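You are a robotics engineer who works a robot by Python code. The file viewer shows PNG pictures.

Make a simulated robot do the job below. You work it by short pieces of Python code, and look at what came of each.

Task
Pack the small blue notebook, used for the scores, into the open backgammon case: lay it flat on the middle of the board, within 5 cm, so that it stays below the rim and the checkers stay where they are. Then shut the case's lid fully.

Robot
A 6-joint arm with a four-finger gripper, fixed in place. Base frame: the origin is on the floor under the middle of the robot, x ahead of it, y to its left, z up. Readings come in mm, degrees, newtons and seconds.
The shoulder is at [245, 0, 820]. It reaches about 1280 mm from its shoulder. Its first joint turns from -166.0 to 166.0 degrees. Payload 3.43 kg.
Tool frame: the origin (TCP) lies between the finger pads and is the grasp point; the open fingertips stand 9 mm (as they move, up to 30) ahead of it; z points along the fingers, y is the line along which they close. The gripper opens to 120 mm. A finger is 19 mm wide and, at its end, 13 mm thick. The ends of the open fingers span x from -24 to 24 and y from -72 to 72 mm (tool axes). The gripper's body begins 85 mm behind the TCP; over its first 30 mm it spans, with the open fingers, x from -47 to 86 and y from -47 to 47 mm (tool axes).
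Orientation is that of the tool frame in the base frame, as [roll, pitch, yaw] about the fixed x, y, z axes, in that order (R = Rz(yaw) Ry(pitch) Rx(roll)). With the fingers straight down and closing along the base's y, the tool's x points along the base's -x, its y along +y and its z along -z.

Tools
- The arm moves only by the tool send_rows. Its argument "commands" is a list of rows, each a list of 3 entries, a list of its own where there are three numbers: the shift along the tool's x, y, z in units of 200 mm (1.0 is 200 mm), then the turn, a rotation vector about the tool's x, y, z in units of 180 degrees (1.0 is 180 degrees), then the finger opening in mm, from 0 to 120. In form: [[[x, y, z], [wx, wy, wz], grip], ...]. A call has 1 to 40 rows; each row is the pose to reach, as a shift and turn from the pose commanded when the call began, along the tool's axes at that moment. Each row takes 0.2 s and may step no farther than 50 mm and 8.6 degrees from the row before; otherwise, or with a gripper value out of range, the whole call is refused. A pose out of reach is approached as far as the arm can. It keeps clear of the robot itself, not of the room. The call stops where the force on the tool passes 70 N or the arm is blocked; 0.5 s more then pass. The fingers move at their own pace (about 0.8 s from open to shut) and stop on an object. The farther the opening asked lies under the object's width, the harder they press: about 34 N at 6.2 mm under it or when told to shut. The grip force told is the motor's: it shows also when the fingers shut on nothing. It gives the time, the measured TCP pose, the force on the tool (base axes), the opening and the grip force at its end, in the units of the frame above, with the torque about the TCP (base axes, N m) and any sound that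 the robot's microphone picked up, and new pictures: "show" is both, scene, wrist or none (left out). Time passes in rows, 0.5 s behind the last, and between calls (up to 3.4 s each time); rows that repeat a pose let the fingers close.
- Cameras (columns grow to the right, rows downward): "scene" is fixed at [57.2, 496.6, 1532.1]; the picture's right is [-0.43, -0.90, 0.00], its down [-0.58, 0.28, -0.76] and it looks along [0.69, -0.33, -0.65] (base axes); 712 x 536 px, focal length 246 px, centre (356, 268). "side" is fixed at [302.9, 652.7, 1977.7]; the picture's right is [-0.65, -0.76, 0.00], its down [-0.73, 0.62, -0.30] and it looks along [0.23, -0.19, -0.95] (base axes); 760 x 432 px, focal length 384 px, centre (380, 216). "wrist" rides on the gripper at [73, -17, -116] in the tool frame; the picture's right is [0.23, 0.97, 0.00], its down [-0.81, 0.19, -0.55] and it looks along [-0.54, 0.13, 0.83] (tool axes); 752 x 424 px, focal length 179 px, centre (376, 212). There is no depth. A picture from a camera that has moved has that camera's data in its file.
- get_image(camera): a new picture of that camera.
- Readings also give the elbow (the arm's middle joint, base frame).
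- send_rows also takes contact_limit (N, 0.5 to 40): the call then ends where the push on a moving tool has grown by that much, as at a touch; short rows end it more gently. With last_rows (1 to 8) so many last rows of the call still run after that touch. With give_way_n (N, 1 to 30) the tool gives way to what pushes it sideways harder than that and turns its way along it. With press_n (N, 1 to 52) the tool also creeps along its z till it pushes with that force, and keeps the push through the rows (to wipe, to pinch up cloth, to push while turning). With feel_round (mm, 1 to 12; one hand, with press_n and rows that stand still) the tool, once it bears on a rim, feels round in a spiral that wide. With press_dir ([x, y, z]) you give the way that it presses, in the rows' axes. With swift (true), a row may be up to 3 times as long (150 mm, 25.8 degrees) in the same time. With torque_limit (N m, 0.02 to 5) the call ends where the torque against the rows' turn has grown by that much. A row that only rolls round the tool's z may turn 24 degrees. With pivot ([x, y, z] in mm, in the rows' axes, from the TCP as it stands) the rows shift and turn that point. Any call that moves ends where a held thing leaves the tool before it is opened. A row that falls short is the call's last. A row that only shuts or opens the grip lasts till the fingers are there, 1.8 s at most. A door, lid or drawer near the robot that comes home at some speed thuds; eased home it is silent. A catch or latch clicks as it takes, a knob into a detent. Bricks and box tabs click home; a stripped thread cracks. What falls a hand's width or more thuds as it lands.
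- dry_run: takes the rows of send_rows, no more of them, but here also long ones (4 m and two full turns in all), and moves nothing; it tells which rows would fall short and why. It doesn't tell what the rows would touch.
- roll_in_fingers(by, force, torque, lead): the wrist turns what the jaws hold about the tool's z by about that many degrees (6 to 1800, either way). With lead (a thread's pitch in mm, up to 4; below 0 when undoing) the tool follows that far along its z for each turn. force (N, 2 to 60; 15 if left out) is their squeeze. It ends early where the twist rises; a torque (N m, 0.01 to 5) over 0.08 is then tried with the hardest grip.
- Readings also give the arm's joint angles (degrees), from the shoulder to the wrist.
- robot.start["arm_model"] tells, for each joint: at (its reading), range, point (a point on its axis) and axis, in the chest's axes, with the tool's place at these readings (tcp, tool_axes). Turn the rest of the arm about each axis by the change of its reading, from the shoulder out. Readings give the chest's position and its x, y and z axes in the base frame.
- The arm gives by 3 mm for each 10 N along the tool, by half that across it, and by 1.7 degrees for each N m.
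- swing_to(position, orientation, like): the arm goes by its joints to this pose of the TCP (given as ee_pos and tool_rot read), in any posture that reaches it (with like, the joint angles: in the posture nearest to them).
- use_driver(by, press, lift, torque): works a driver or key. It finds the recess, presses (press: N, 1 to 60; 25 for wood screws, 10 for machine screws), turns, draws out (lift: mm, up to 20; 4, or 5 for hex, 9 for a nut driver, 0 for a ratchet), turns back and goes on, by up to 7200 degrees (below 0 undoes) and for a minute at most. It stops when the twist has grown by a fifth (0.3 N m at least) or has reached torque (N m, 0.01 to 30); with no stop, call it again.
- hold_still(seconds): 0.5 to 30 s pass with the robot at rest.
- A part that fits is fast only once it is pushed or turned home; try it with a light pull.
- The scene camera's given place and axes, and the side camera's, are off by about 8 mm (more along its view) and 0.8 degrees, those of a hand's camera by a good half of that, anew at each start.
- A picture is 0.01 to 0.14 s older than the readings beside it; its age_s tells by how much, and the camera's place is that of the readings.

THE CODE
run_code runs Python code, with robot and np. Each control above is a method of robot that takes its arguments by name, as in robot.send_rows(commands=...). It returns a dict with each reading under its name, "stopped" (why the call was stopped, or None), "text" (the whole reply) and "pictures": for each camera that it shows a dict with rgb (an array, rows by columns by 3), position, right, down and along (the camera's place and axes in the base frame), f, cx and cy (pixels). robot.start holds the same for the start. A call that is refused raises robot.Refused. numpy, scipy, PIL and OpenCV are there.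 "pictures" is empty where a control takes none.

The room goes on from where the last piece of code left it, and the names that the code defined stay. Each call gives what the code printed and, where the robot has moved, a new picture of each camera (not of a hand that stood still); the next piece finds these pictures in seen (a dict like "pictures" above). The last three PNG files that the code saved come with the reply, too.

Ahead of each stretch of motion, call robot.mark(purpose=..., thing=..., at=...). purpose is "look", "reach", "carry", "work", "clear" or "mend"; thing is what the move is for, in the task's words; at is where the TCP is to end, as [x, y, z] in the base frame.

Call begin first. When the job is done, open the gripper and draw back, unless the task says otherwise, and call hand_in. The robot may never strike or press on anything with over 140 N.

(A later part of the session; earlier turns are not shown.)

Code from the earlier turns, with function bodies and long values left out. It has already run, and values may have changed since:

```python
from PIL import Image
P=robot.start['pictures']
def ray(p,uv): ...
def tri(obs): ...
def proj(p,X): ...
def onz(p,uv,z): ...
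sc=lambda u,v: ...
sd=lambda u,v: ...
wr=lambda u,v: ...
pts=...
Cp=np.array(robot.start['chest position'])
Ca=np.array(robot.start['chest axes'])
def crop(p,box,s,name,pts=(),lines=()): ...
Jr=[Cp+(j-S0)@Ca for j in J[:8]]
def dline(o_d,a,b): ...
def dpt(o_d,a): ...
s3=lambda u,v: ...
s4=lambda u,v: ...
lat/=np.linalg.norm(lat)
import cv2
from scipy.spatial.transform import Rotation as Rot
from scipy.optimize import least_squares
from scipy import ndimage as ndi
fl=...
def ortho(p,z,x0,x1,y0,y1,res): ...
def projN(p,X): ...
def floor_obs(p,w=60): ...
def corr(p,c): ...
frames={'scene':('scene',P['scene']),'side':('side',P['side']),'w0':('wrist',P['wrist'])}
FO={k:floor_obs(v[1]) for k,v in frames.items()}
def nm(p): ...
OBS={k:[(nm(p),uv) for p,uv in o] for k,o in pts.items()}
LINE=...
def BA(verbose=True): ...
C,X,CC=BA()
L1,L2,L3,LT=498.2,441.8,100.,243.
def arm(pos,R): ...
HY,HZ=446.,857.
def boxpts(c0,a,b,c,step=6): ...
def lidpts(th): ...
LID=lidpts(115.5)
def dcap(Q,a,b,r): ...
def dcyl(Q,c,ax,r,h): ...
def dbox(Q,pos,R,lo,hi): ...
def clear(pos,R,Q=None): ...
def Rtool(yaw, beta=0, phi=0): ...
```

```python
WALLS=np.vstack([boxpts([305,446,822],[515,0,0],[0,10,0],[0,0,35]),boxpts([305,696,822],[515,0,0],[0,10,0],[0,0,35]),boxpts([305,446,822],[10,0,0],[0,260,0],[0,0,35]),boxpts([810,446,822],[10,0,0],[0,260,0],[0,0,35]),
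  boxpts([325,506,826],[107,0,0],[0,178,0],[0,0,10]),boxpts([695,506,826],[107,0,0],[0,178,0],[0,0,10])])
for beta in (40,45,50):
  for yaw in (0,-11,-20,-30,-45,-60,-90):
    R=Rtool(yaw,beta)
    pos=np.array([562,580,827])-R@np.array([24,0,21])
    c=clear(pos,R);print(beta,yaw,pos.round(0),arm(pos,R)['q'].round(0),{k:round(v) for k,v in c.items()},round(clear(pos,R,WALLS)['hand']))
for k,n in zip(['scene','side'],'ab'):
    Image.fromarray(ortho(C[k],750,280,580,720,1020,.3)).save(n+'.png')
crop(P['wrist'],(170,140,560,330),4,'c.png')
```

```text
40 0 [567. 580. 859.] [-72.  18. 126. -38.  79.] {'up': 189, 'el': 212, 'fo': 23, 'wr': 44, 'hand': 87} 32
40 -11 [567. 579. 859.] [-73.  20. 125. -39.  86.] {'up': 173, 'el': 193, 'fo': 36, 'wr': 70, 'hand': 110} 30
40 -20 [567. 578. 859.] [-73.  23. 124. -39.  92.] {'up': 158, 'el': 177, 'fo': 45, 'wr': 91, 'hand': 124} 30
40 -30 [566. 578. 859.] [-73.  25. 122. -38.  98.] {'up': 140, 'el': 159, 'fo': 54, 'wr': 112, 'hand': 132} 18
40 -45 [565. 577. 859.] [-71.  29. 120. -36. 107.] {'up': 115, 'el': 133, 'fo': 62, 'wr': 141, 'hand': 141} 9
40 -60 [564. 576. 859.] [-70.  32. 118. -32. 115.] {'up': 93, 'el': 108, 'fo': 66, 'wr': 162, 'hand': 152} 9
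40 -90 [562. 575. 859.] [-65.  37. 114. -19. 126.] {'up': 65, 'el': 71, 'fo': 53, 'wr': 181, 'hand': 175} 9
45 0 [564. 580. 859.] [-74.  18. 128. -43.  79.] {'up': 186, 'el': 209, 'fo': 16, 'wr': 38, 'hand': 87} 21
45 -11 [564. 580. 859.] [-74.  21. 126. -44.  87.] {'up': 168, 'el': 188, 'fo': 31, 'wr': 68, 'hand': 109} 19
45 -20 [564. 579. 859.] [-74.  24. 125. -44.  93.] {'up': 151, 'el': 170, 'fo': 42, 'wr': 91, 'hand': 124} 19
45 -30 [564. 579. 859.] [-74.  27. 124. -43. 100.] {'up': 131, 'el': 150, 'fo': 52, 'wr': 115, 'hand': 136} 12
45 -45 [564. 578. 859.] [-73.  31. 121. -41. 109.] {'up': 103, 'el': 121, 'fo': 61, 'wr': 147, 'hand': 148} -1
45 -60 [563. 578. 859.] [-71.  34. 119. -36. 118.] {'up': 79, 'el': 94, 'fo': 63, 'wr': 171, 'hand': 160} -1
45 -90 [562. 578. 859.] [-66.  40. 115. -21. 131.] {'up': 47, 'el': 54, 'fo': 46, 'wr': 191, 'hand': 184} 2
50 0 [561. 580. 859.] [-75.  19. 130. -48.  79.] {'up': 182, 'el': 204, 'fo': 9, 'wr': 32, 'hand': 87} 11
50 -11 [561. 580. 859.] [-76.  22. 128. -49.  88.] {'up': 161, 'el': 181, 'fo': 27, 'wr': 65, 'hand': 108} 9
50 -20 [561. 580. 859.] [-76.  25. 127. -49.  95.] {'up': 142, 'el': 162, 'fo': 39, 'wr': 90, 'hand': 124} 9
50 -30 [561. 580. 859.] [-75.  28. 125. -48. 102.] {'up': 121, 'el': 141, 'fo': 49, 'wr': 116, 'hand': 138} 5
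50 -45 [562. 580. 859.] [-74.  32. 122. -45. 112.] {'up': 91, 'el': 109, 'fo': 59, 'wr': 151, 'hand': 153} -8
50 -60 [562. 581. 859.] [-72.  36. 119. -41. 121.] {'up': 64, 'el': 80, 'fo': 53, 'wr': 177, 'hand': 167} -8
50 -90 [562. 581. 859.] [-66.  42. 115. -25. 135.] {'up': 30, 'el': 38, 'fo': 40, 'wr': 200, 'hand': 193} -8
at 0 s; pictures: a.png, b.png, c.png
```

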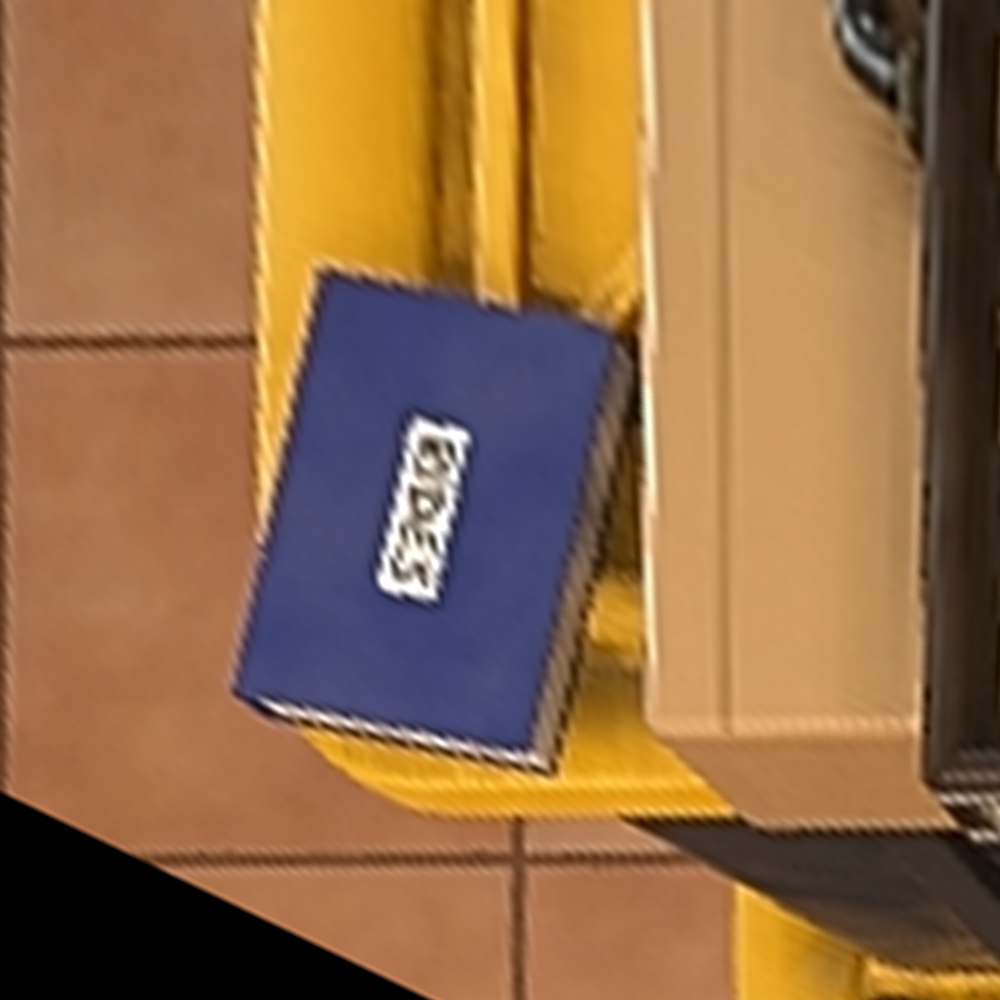

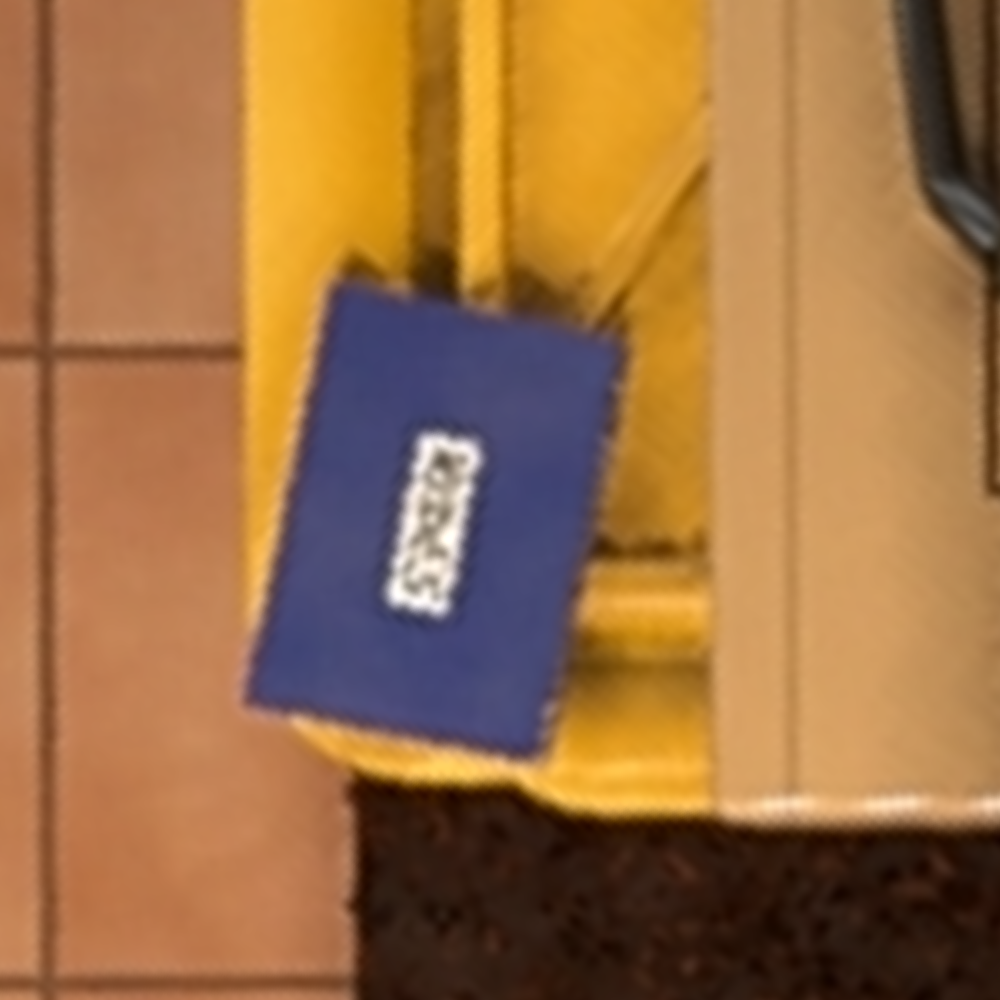

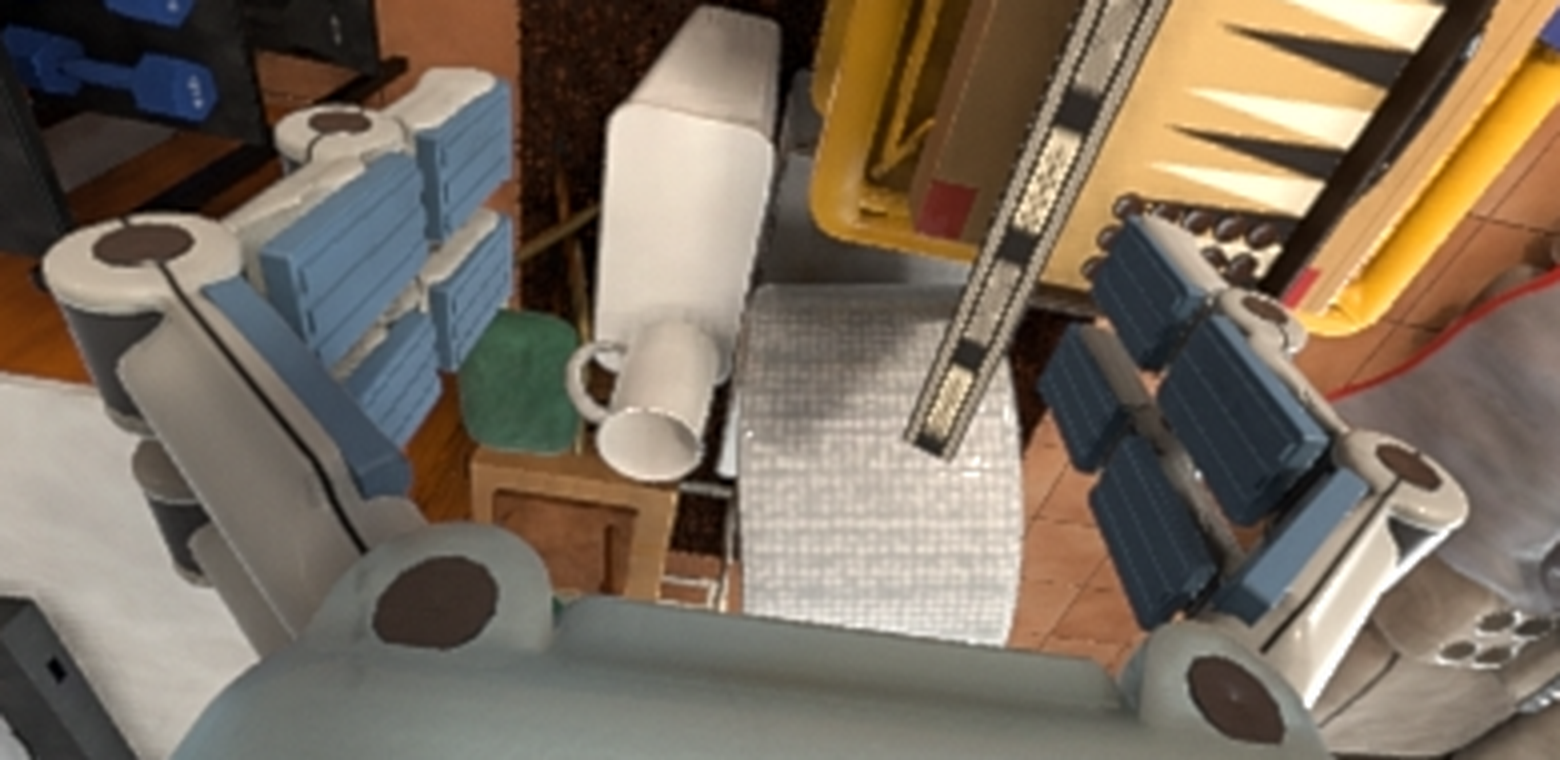

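```python
def RofRPY(r): return Rot.from_euler('xyz',r,degrees=True).as_matrix()
p0=np.array(robot.start['ee_pos']);R0=RofRPY(robot.start['tool_rot'])
def tool_on_x(cam,uv,pos,R,x=24):
    o,d=ray(cam,uv);o=R.T@(o-pos);d=R.T@d;return o+d*(x-o[0])/d[0]
for n,q in dict(Lbase=(435,600),Lkn=(143,243),Ldist=(338,122),Ltip=(503,80),Ltipo=(425,70),Lpad0=(437,137),Rbase=(1233,693),Rkn=(1408,465),Rdist=(1263,310),Rtip=(1133,217),Rpad0=(1195,297)).items():
    uv=(170+q[0]/4,140+q[1]/4);print(n,tool_on_x(P['wrist'],uv,p0,R0).round(1),tool_on_x(C['w0'],uv,p0,R0).round(1))
from scipy.spatial.transform import Slerp
from scipy.interpolate import CubicSpline, PchipInterpolator
CMD=[p0.copy(),R0.copy()]
def rows_for(poses):
    p,R=CMD
    return [[(R.T@(np.array(q)-p)/200).tolist(),(Rot.from_matrix(R.T@Q).as_rotvec()/np.pi).tolist(),float(g)] for q,Q,g in poses]
def steps(poses):
    a=[(CMD[0],CMD[1],0)]+list(poses)
    return max(np.linalg.norm(np.array(b[0])-c[0]) for b,c in zip(a,a[1:])),max(np.degrees(Rot.from_matrix(b[1].T@c[1]).magnitude()) for b,c in zip(a,a[1:]))
def path(keys,n,ease=True):
    # keys: rows of x,y,z,yaw,beta,phi,grip
    K=np.array(keys,float);d=np.linalg.norm(np.diff(K[:,:6]*[1,1,1,3,3,3],axis=0),axis=1)+1e-6;s=np.r_[0,np.cumsum(d)]/d.sum()
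    f=PchipInterpolator(s,K);t=np.arange(1,n+1)/n
    if ease: t=.5*t+.5*(3*t**2-2*t**3)
    return [(k[:3],Rtool(*k[3:6]),k[6]) for k in f(t)]
def check(poses,Q=None):
    cs=[clear(p,R,Q) for p,R,g in poses];print({k:round(min(c[k] for c in cs)) for k in cs[0]},np.round(steps(poses),1))
K1=[[*p0,0.1,0,0,120],[500,520,1260,-5,18,0,118],[440,790,1060,-10,38,0,114],[420,880,920,-11.2,45,0,112]]
ps=path(K1,26);check(ps)
print(robot.dry_run(commands=rows_for(ps))['text'])
for z in (920,880,840,800,783): print(z,clear(np.array([420,888,z]),Rtool(-11.2,45)))
```

```text
Lbase [ 24.  -31.3 -89.1] [ 24.  -31.1 -91.8]
Lkn [ 24.  -71.9 -57.5] [ 24.  -73.3 -58.6]
Ldist [ 24.  -71.4 -25. ] [ 24.  -72.4 -24.9]
Ltip [ 24.  -59.4   1.6] [ 24.  -59.8   2.4]
Ltipo [ 24.  -70.6  -1.3] [ 24.  -71.4  -0.5]
Lpad0 [ 24.  -59.3 -23.4] [ 24.  -59.8 -23.4]
Rbase [ 24.   28.4 -88.4] [ 24.   31.2 -91.5]
Rkn [ 24.   69.3 -56.4] [ 24.   73.7 -58.5]
Rdist [ 24.   67.9 -24.1] [ 24.   72.2 -25.1]
Rtip [24.  55.5  2.2] [24.  59.4  2. ]
Rpad0 [ 24.   55.7 -24.4] [ 24.   59.6 -25.4]
{'up': 31, 'el': 19, 'fo': 64, 'wr': 325, 'hand': 262} [42.6  2.7]
every row is in reach
920 {'up': np.float64(30.131413325995624), 'el': np.float64(17.71741660372195), 'fo': np.float64(64.72993747582886), 'wr': np.float64(380.8062020835065), 'hand': np.float64(423.5647752181391)}
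880 {'up': np.float64(29.847588762608012), 'el': np.float64(17.659996013625204), 'fo': np.float64(64.89597838462093), 'wr': np.float64(363.62696581886706), 'hand': np.float64(415.9380267913086)}
840 {'up': np.float64(29.81102406509801), 'el': np.float64(17.973105026765964), 'fo': np.float64(65.76434930374715), 'wr': np.float64(346.9491154371945), 'hand': np.float64(408.3144160766164)}
800 {'up': np.float64(29.738486767891203), 'el': np.float64(18.926028395079353), 'fo': np.float64(66.95091728245097), 'wr': np.float64(333.3454792708501), 'hand': np.float64(402.7575136067089)}
783 {'up': np.float64(29.68356092326107), 'el': np.float64(19.424489313430264), 'fo': np.float64(67.459260033094), 'wr': np.float64(328.67344652809965), 'hand': np.float64(401.5807758505044)}
at 0 s; pictures: scene, wrist, side
```

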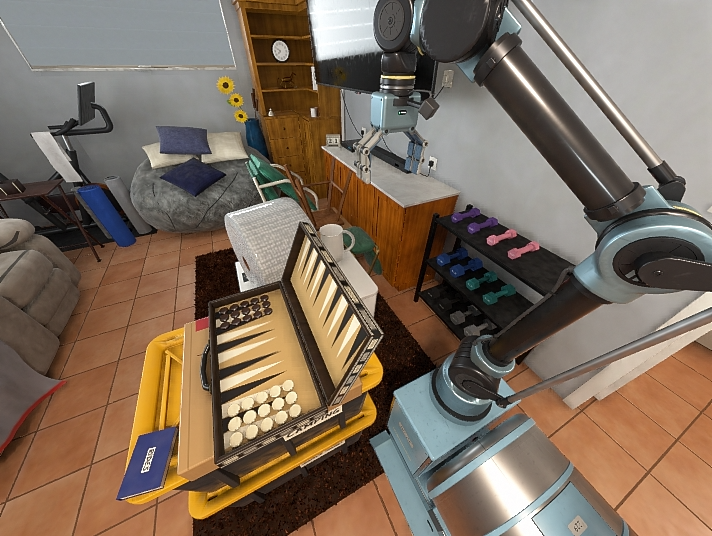

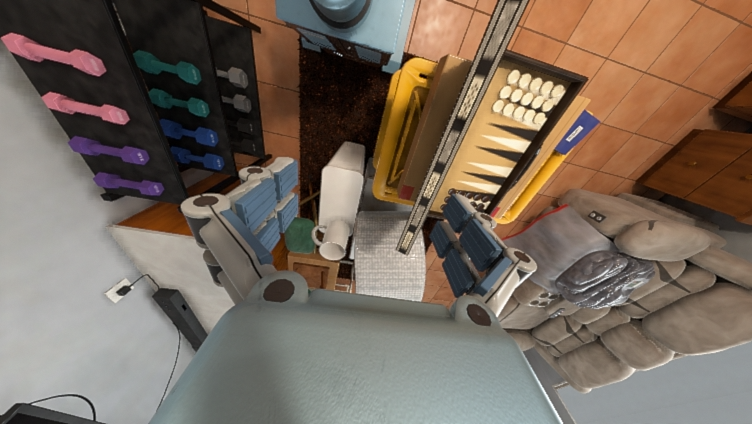

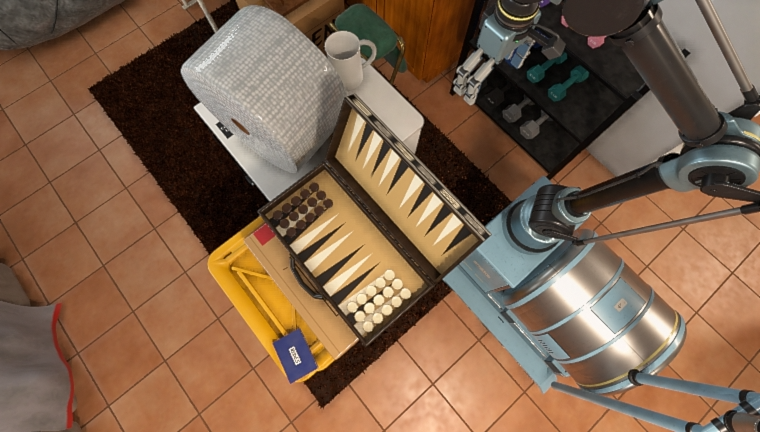

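```python
LOG=[]
def go(poses,**kw):
    r=robot.send_rows(commands=rows_for(poses),**kw);print(r['text']);LOG.append(r)
    if r['stopped'] is None: CMD[0]=np.array(poses[-1][0],float);CMD[1]=poses[-1][1]
    else: CMD[0]=np.array(r['ee_pos']);CMD[1]=RofRPY(r['tool_rot'])
    return r
K1=[[*p0,0.1,0,0,120],[480,520,1250,-5,20,0,117],[390,800,1040,-10,40,0,113],[365,899,855,-11.2,45,0,110]]
ps=path(K1,28);check(ps)
robot.mark(purpose='reach',thing='small blue notebook',at=[420,888,783])
r=go(ps)
```

```text
{'up': 47, 'el': 36, 'fo': 78, 'wr': 317, 'hand': 251} [43.3  2.7]
clock: 6.7
ee_pos: [367.1, 901.1, 856.7]
tool_rot: [180.0, 44.9, 168.7]
contact_force: [-0.1, -0.1, -0.5]
torque: [-0.02, -0.01, -0.01]
opening: 110.8
grip_force: 0.1
joint angles: [-91.6, 53.7, 0.0, 102.0, -43.0, 99.0, 99.2]
elbow: [232.9, 399.9, 1116.0]
joints allow a turn about the tool's z of: [70.0, -270.0]
chest position: [228.5, 0.7, 825.3]
chest axes: [[0.9998, -0.0004, 0.019], [0.0004, 1.0, -0.0002], [-0.019, 0.0002, 0.9998]]
at 7 s; pictures: scene, wrist, side
```

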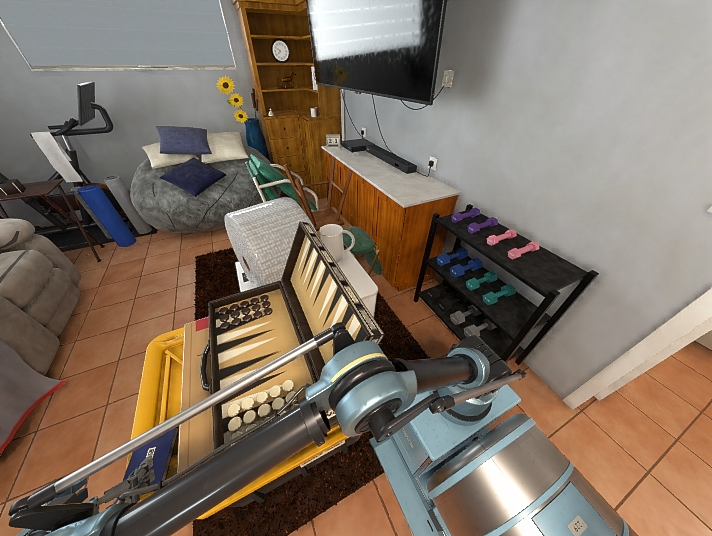

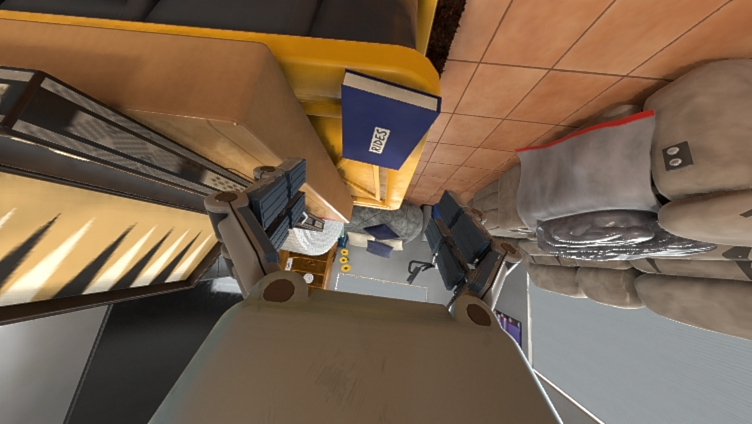

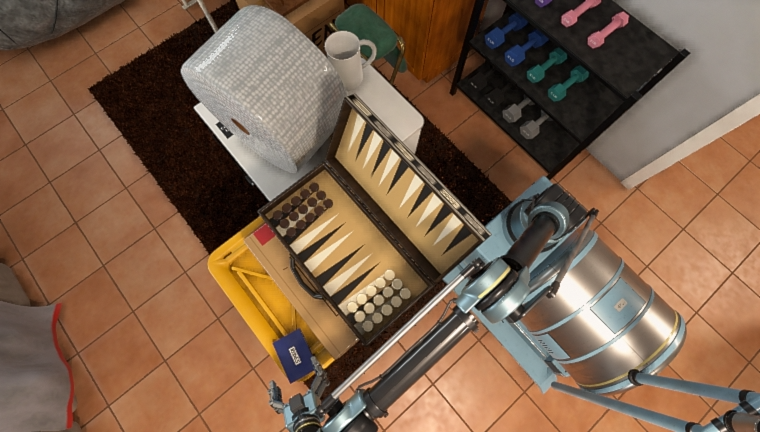

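```python
S1=dict(seen)
print({a:b for a,b in seen['wrist'].items() if a!='rgb'})
w=corr(seen['wrist'],CC['wrist'])
A=arm(np.array(r['ee_pos']),RofRPY(r['tool_rot']));print(A)
crop(w,(320,50,460,190),8,'a.png',[X[k] for k in ('nA','nB','nC','nD','lab')])
crop(corr(seen['side'],CC['side']),(420,190,620,350),6,'b.png',[A['E'],A['E']-55*A['lat'],A['E']+55*A['lat'],X['lni'],X['lno']])
crop(w,(0,0,460,340),3,'c.png',[X[k] for k in ('fn','bn','ff','box_n','box_f','lfi','lni')])
```

```text
{'position': array([234.5, 909.4, 888. ]), 'right': array([ 0.0311,  0.9863, -0.1617]), 'down': array([0.218 , 0.1512, 0.9642]), 'along': array([ 0.9754, -0.0653, -0.2103]), 'f': 179.4, 'cx': 376.0, 'cy': 212.0, 'age_s': 0.04}
{'E': array([ 211.78562228,  402.42732399, 1119.33546338]), 'F': array([ 201.64160702,  834.74622294, 1028.86442162]), 'W': array([ 198.89831375,  934.71001346, 1028.82658057]), 'lat': array([-0.99942399, -0.0274263 , -0.01899264]), 'q': array([-91.59452672,  53.79043568, 101.78861782, -43.07947611,  99.02506923])}
at 7 s; pictures: a.png, b.png, c.png
```

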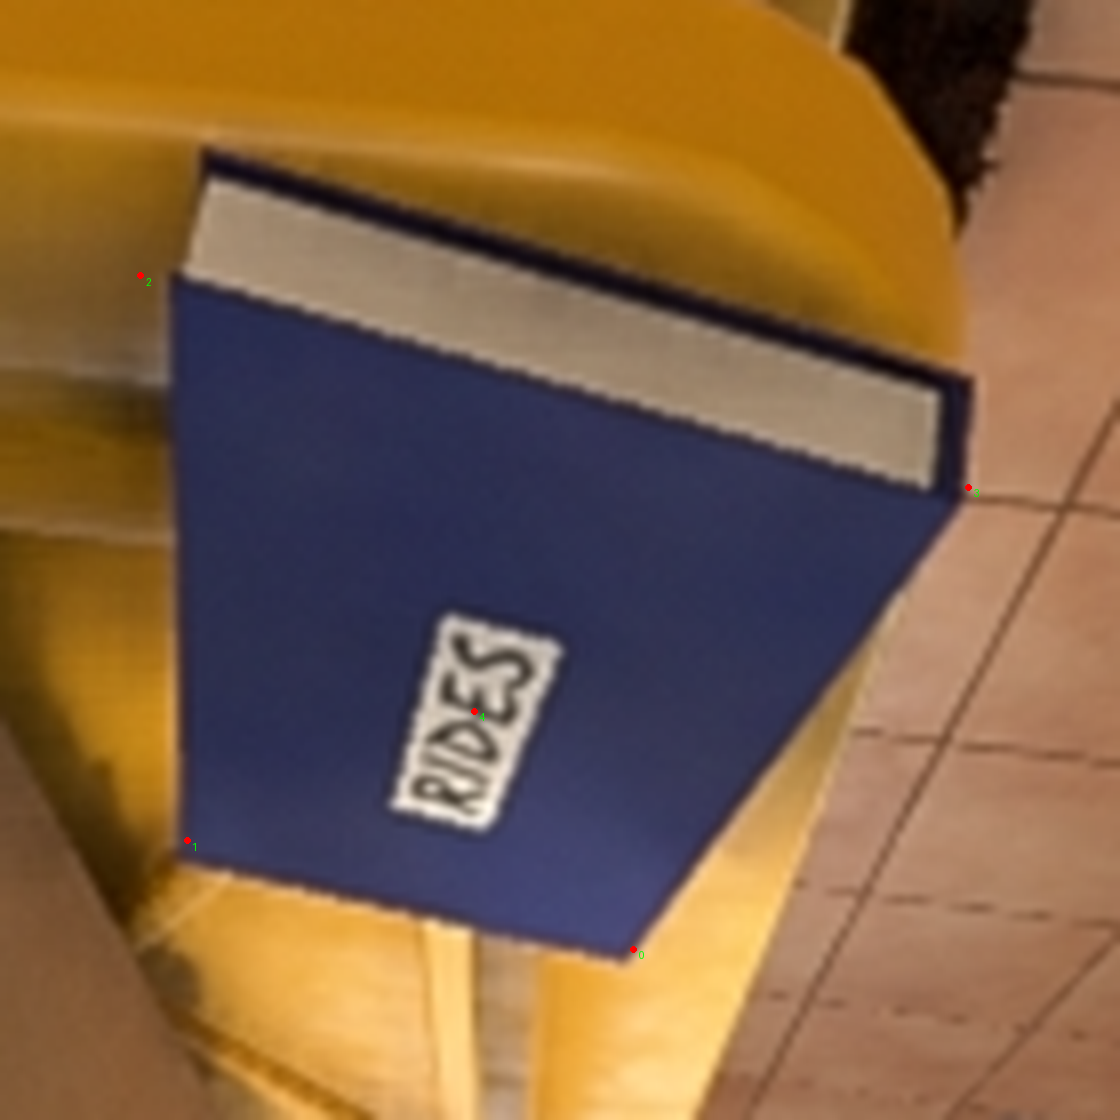

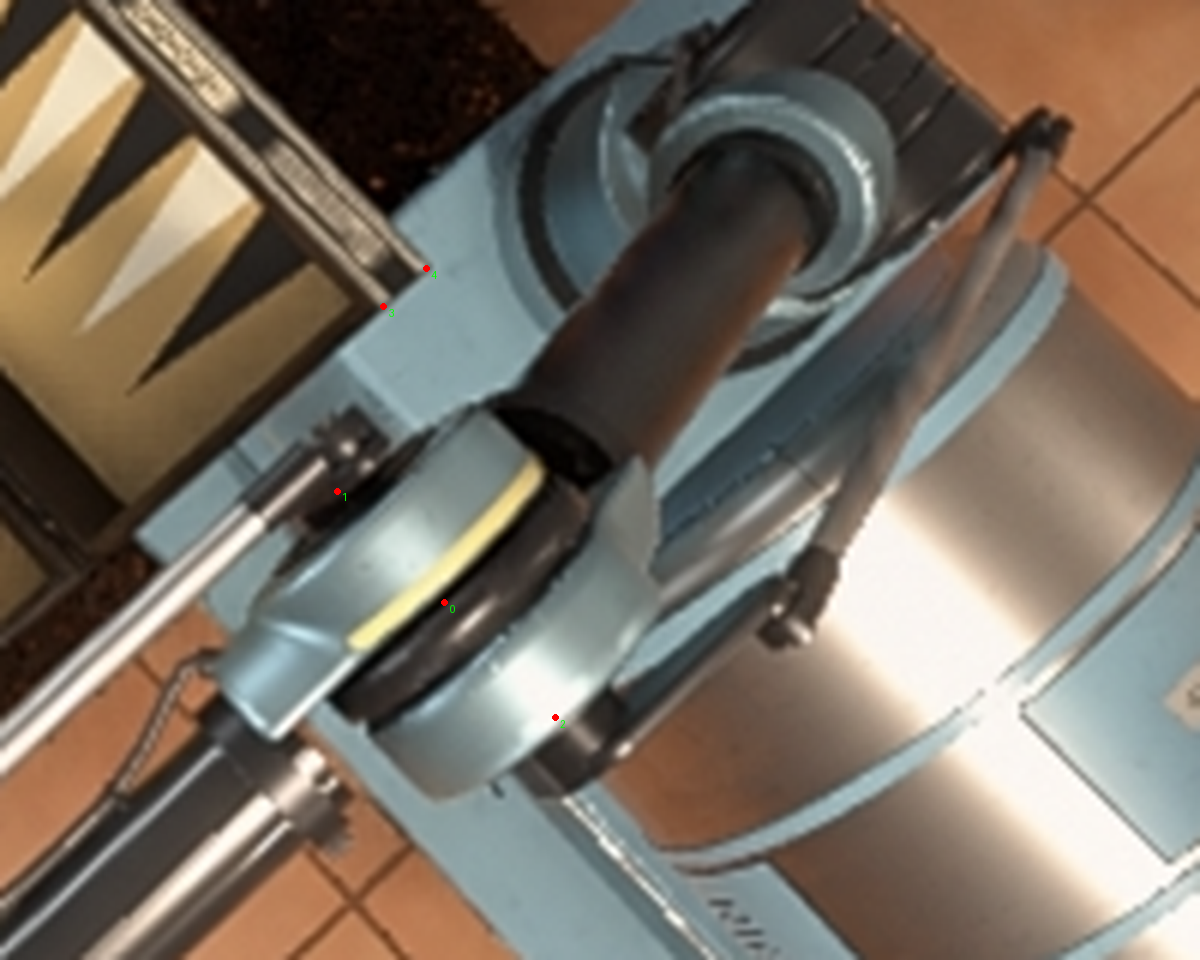

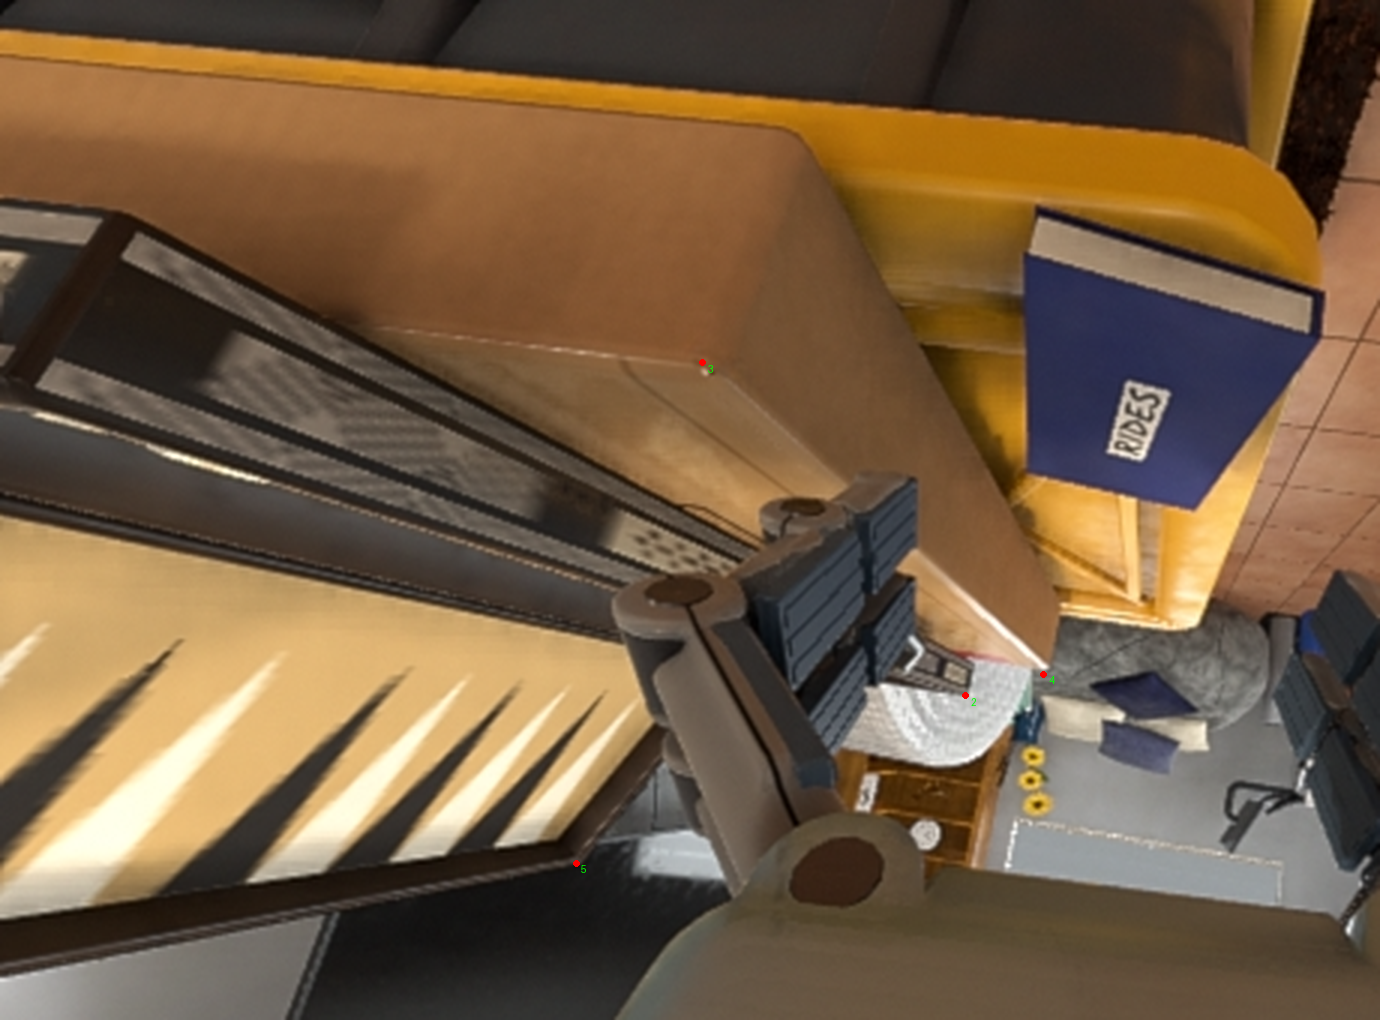

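```python
frames['w1']=('wrist',S1['wrist']);FO['w1']=floor_obs(S1['wrist'])
f=lambda u,v:('w1',(320+u/8,50+v/8))
for k,q in dict(nA=(628,964),nB=(181,858),nC=(170,276),nD=(966,503),lab=(476,728)).items(): OBS[k].append(f(*q))
OBS['lab'][-1]=f(474,729)
OBS['box_f'].append(('w1',(1047/3,668/3)));OBS['ff'].append(('w1',(969/3,693/3)));OBS['lfi'].append(('w1',(578/3,863/3)))
C,X,CC=BA()
def onvert(cam,uv,xy):
    o,d=ray(cam,uv);t=(np.array(xy[:2])-o[:2])@d[:2]/(d[:2]@d[:2]);return o+t*d
print(onvert(C['w1'],f(203,146)[1],X['nC']),onvert(C['w1'],f(973,379)[1],X['nD']))
N=np.array([X[k] for k in ('nA','nB','nC','nD')]);nc=N.mean(0)
la=(N[0]+N[1]-N[2]-N[3])/2;wa=(N[0]+N[3]-N[1]-N[2])/2
print(nc,la,wa,np.linalg.norm(la),np.linalg.norm(wa),np.degrees(np.arctan2(la[1],la[0])),np.degrees(np.arctan2(-wa[0],wa[1])))
# camera mount -> tcp pose at picture time
M0=np.array([P['wrist'][k] for k in ('right','down','along')]).T
cam_t=R0.T@(P['wrist']['position']-p0);cam_R=R0.T@M0
def tcp_of(pic):
    R=np.array([pic[k] for k in ('right','down','along')]).T@np.linalg.inv(cam_R);return pic['position']-R@cam_t,R
print(cam_t,tcp_of(S1['wrist'])[0])
```

```text
cost 80.5 443
[[ 3.74  2.55  2.81 -0.23  0.68  0.23]
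 [ 0.11 -2.06  1.6  -0.22 -0.19  0.11]
 [ 0.92  0.49 -4.63 -0.24  0.1   0.34]] [277.42   3.26 305.27  -0.04]
nA [496.7 918.7 760.2] [0.6, 0.8, 0.5, 0.1]
nB [478.8 831.1 759.4] [0.3, 0.4, 0.1]
nC [353.7 856.8 759. ] [0.5, 0.2, 0.1]
nD [371.6 945.5 759.6] [0.1, 0.2, 0.4, 0.0]
ff [825.4 706.3 854.2] [0.3, 0.4, 0.3]
fn [306.7 706.5 856.5] [0.4, 1.3, 0.1]
bf [820.6 445.8 859.3] [0.2, 0.2]
bn [308.4 445.5 852. ] [0.1, 0.1]
lfi [ 821.6  334.1 1094.7] [0.5, 0.2, 0.4, 0.1]
lfo [ 826.7  302.9 1076.4] [1.2, 0.3, 0.3]
lni [ 306.4  330.8 1090.4] [0.2, 0.2]
lno [ 306.4  303.  1079.7] [0.3, 0.3]
w1 [416.9 524.2 833.6] [0.2, 0.1, 0.3]
w5 [415.5 666.5 837. ] [0.4, 0.1, 0.4]
w11 [344.8 523.8 835.5] [0.2, 0.2, 0.0]
w15 [343.7 667.4 836.3] [0.3, 0.3, 0.2]
d1 [785.  523.3 830.5] [0.2, 0.2]
d5 [785.8 666.8 831. ] [0.2, 0.2]
d11 [714.5 522.8 829.1] [0.4, 0.2, 0.3]
lab [424.7 888.4 760.2] [0.4, 0.1, 0.2, 0.1]
box_n [337.8 797.4 817.9] [0.2, 0.2, 0.5]
box_f [794.5 794.7 817.2] [1.5, 1.3, 0.1]
ehub [  99.    23.  1313.7] [0.2, 0.3]
shub [196.7  59.2 815.4] [0.7, 0.8]
[353.78056264 856.94352829 741.68129035] [371.69254119 944.97998555 742.59112501]
[425.18423587 888.02631515 759.53750051] [125.08450097 -26.23070373   0.54141155] [17.87943163 88.1377227   0.67940774] 127.80639782997311 89.93549818289223 -11.843527707138621 -11.46729222534958
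[  72.82816344  -16.07291542 -117.6       ] [369.54523039 898.57734327 855.8414339 ]
at 7 s; pictures: none, as the robot has not moved
```

```python
CMD[0]=CMD[0]+np.array([2.5,1.2,1.8])   # commanded pose as the readings show it
G=[425,888,777,-11.7,45,0]
ps=path([[*CMD[0],-11.2,45,0,110],[410,891.1,800,-11.7,45,0,110],G+[110]],9);check(ps)
robot.mark(purpose='reach',thing='small blue notebook',at=G[:3])
r=go(ps)
```

```text
{'up': 28, 'el': 18, 'fo': 66, 'wr': 328, 'hand': 402} [13.7  0.1]
clock: 8.8
ee_pos: [427.0, 887.7, 775.0]
tool_rot: [180.0, 45.0, 168.3]
contact_force: [0.1, 0.0, 0.0]
torque: [0.01, 0.01, 0.01]
opening: 110.8
grip_force: 0.1
joint angles: [-88.1, 55.6, 0.0, 111.2, -43.5, 96.9, 97.0]
elbow: [259.8, 411.6, 1101.2]
joints allow a turn about the tool's z of: [70.0, -270.0]
chest position: [228.5, 0.8, 825.3]
chest axes: [[0.9998, -0.0003, 0.019], [0.0004, 1.0, -0.0002], [-0.019, 0.0002, 0.9998]]
at 9 s; pictures: scene, wrist, side
```

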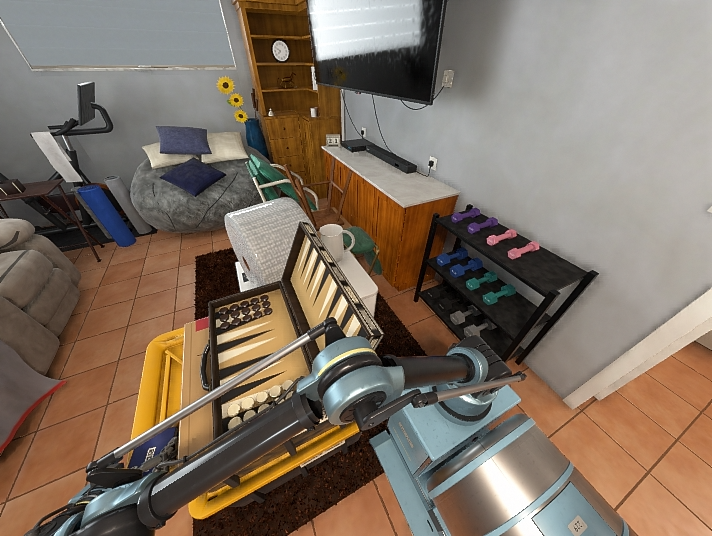

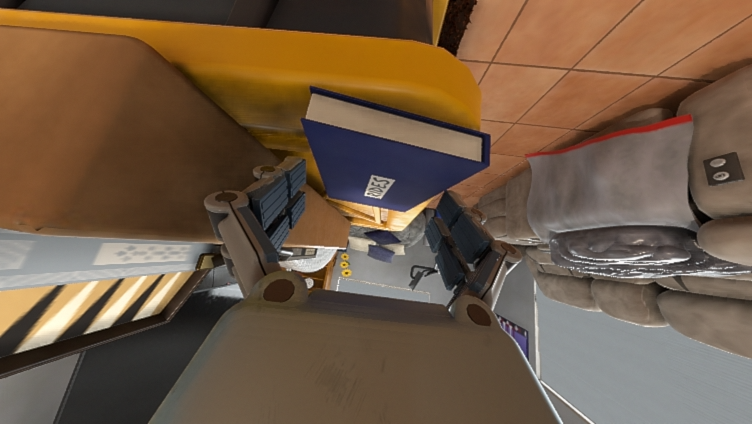

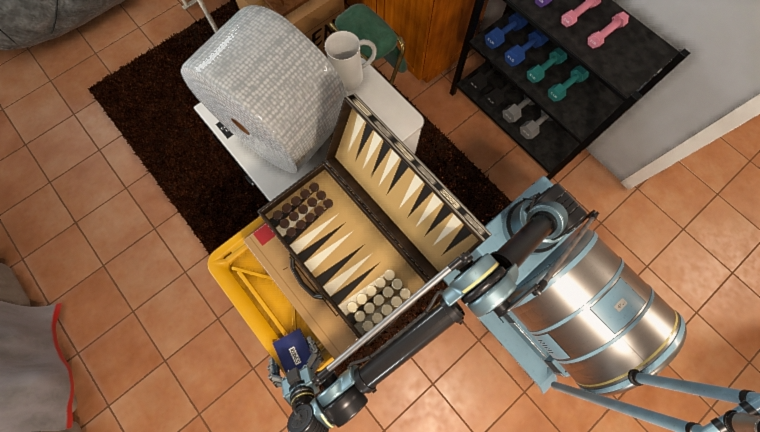

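```python
S2=dict(seen);cam_t=np.array([73,-17,-116.])
w=corr(seen['wrist'],CC['wrist']);tp,tR=tcp_of(seen['wrist']);print(tp)
N=np.array([X[k] for k in ('nA','nB','nC','nD')])
print(((N-tp)@tR).round(1))
crop(w,(240,70,520,250),5,'a.png',list(N)+[X['nC']-[0,0,17],X['nD']-[0,0,17],X['lab']]+[tp+tR@[24,s*45,15.4] for s in (-1,1)])
crop(corr(seen['side'],CC['side']),(420,190,620,350),6,'b.png',[X['lni'],X['lno']])
```

```text
[426.75630444 888.25342505 776.36806632]
[[-32.7  44.1  55.3]
 [-32.2 -45.3  56.3]
 [ 58.4 -45.7 -33.6]
 [ 58.3  44.8 -34.6]]
at 9 s; pictures: a.png, b.png
```

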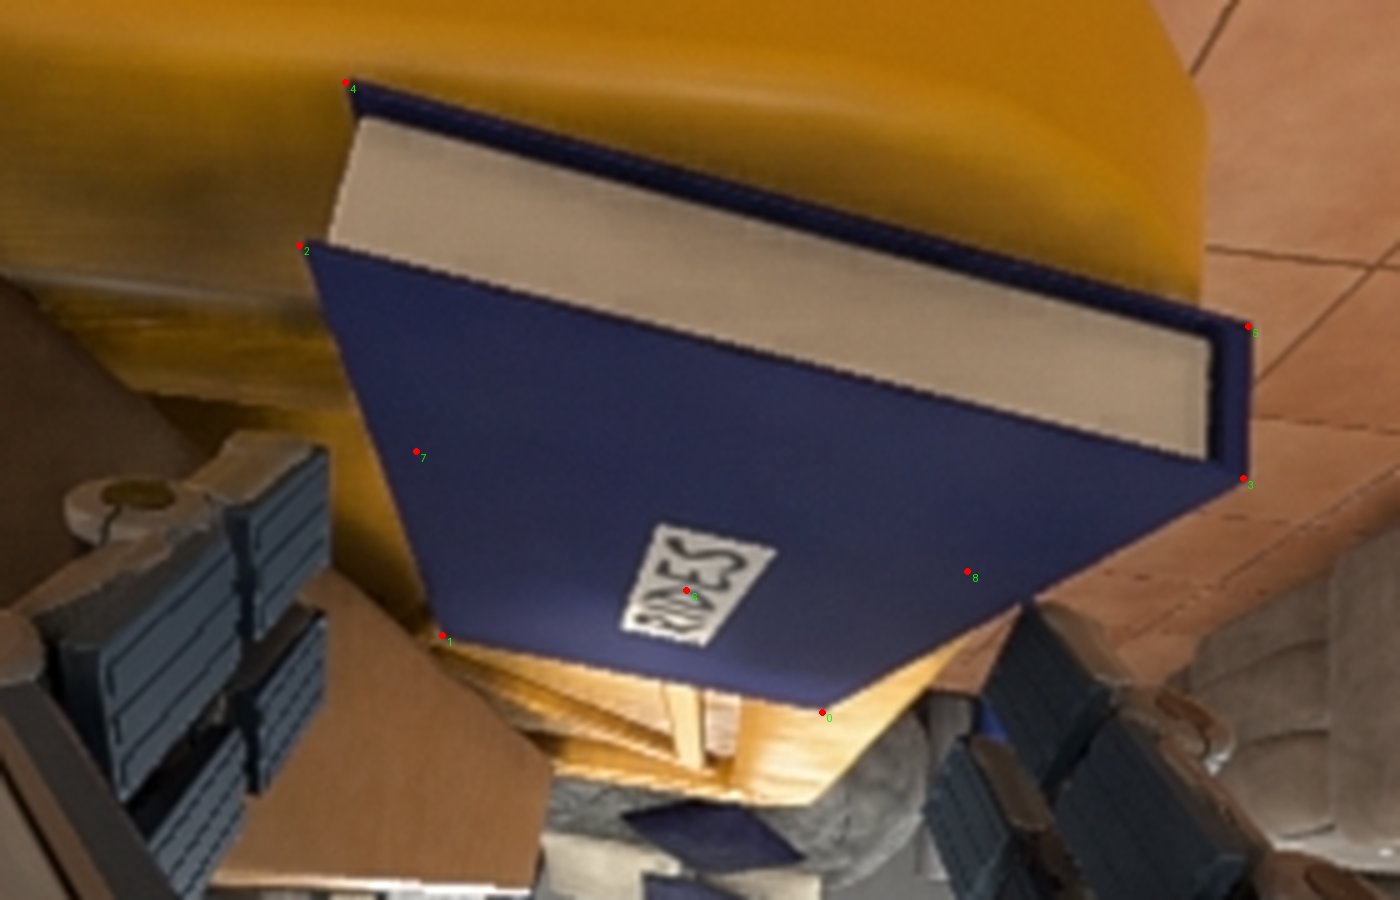

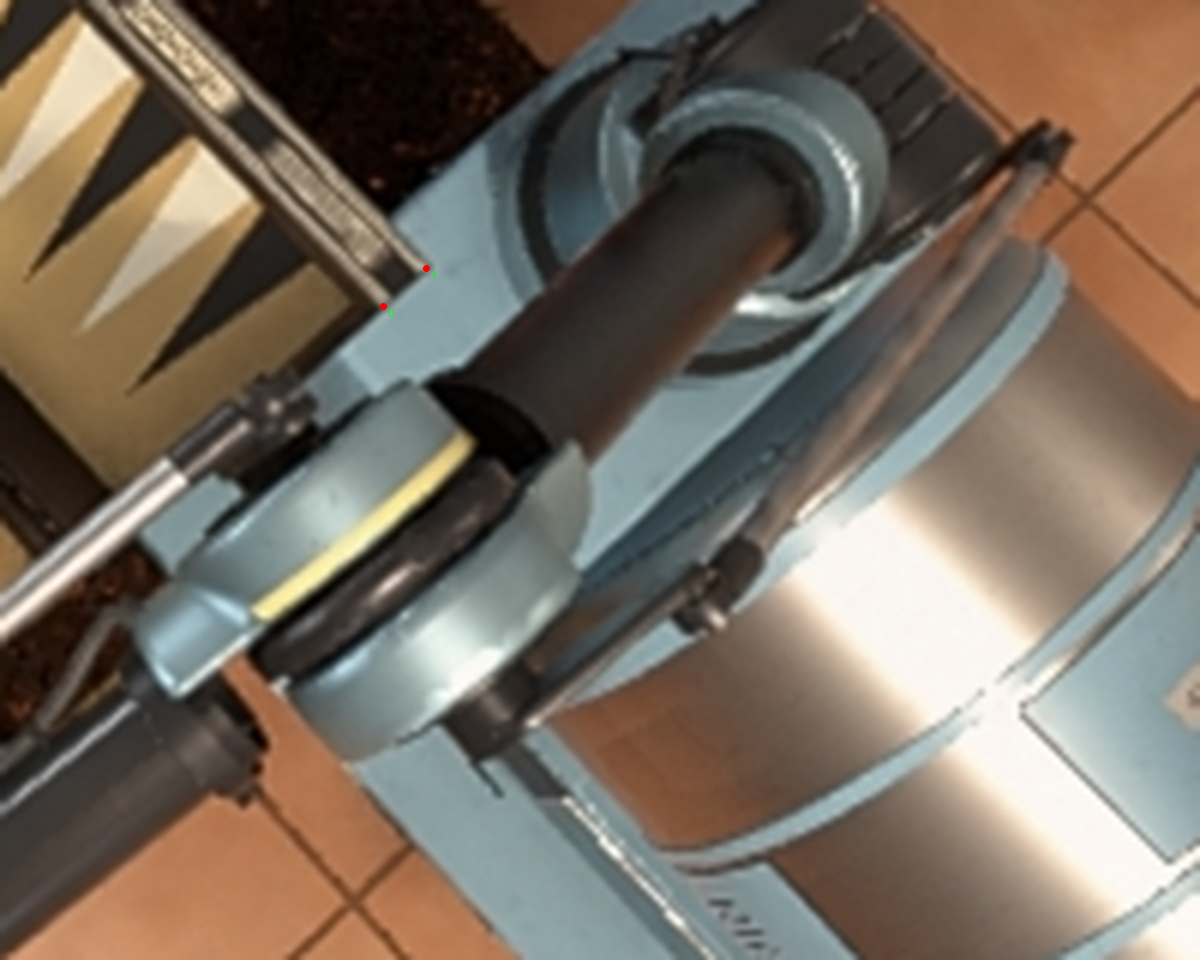

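```python
robot.mark(purpose='reach',thing='small blue notebook',at=G[:3])
r=go([(CMD[0],CMD[1],95),(CMD[0],CMD[1],82)],show='wrist')
w=corr(r['pictures']['wrist'],CC['wrist'])
crop(w,(240,70,520,250),5,'a.png',list(N)+[X['nC']-[0,0,17],X['nD']-[0,0,17],X['lab']])
```

```text
clock: 10.2
ee_pos: [425.5, 887.8, 776.4]
tool_rot: [179.8, 45.1, 168.1]
contact_force: [0.5, 0.7, 2.9]
mean force: [0.13, 0.15, 0.41]
torque: [-0.07, 0.05, -0.07]
opening: 90.2
grip_force: 27.1
joint angles: [-88.1, 55.4, 0.0, 111.3, -43.6, 96.9, 97.0]
elbow: [257.4, 409.3, 1100.1]
joints allow a turn about the tool's z of: [70.0, -270.0]
chest position: [228.4, 0.7, 825.3]
chest axes: [[0.9998, -0.0003, 0.0191], [0.0003, 1.0, -0.0001], [-0.0191, 0.0001, 0.9998]]
at 10 s; pictures: scene, wrist, side, a.png
```

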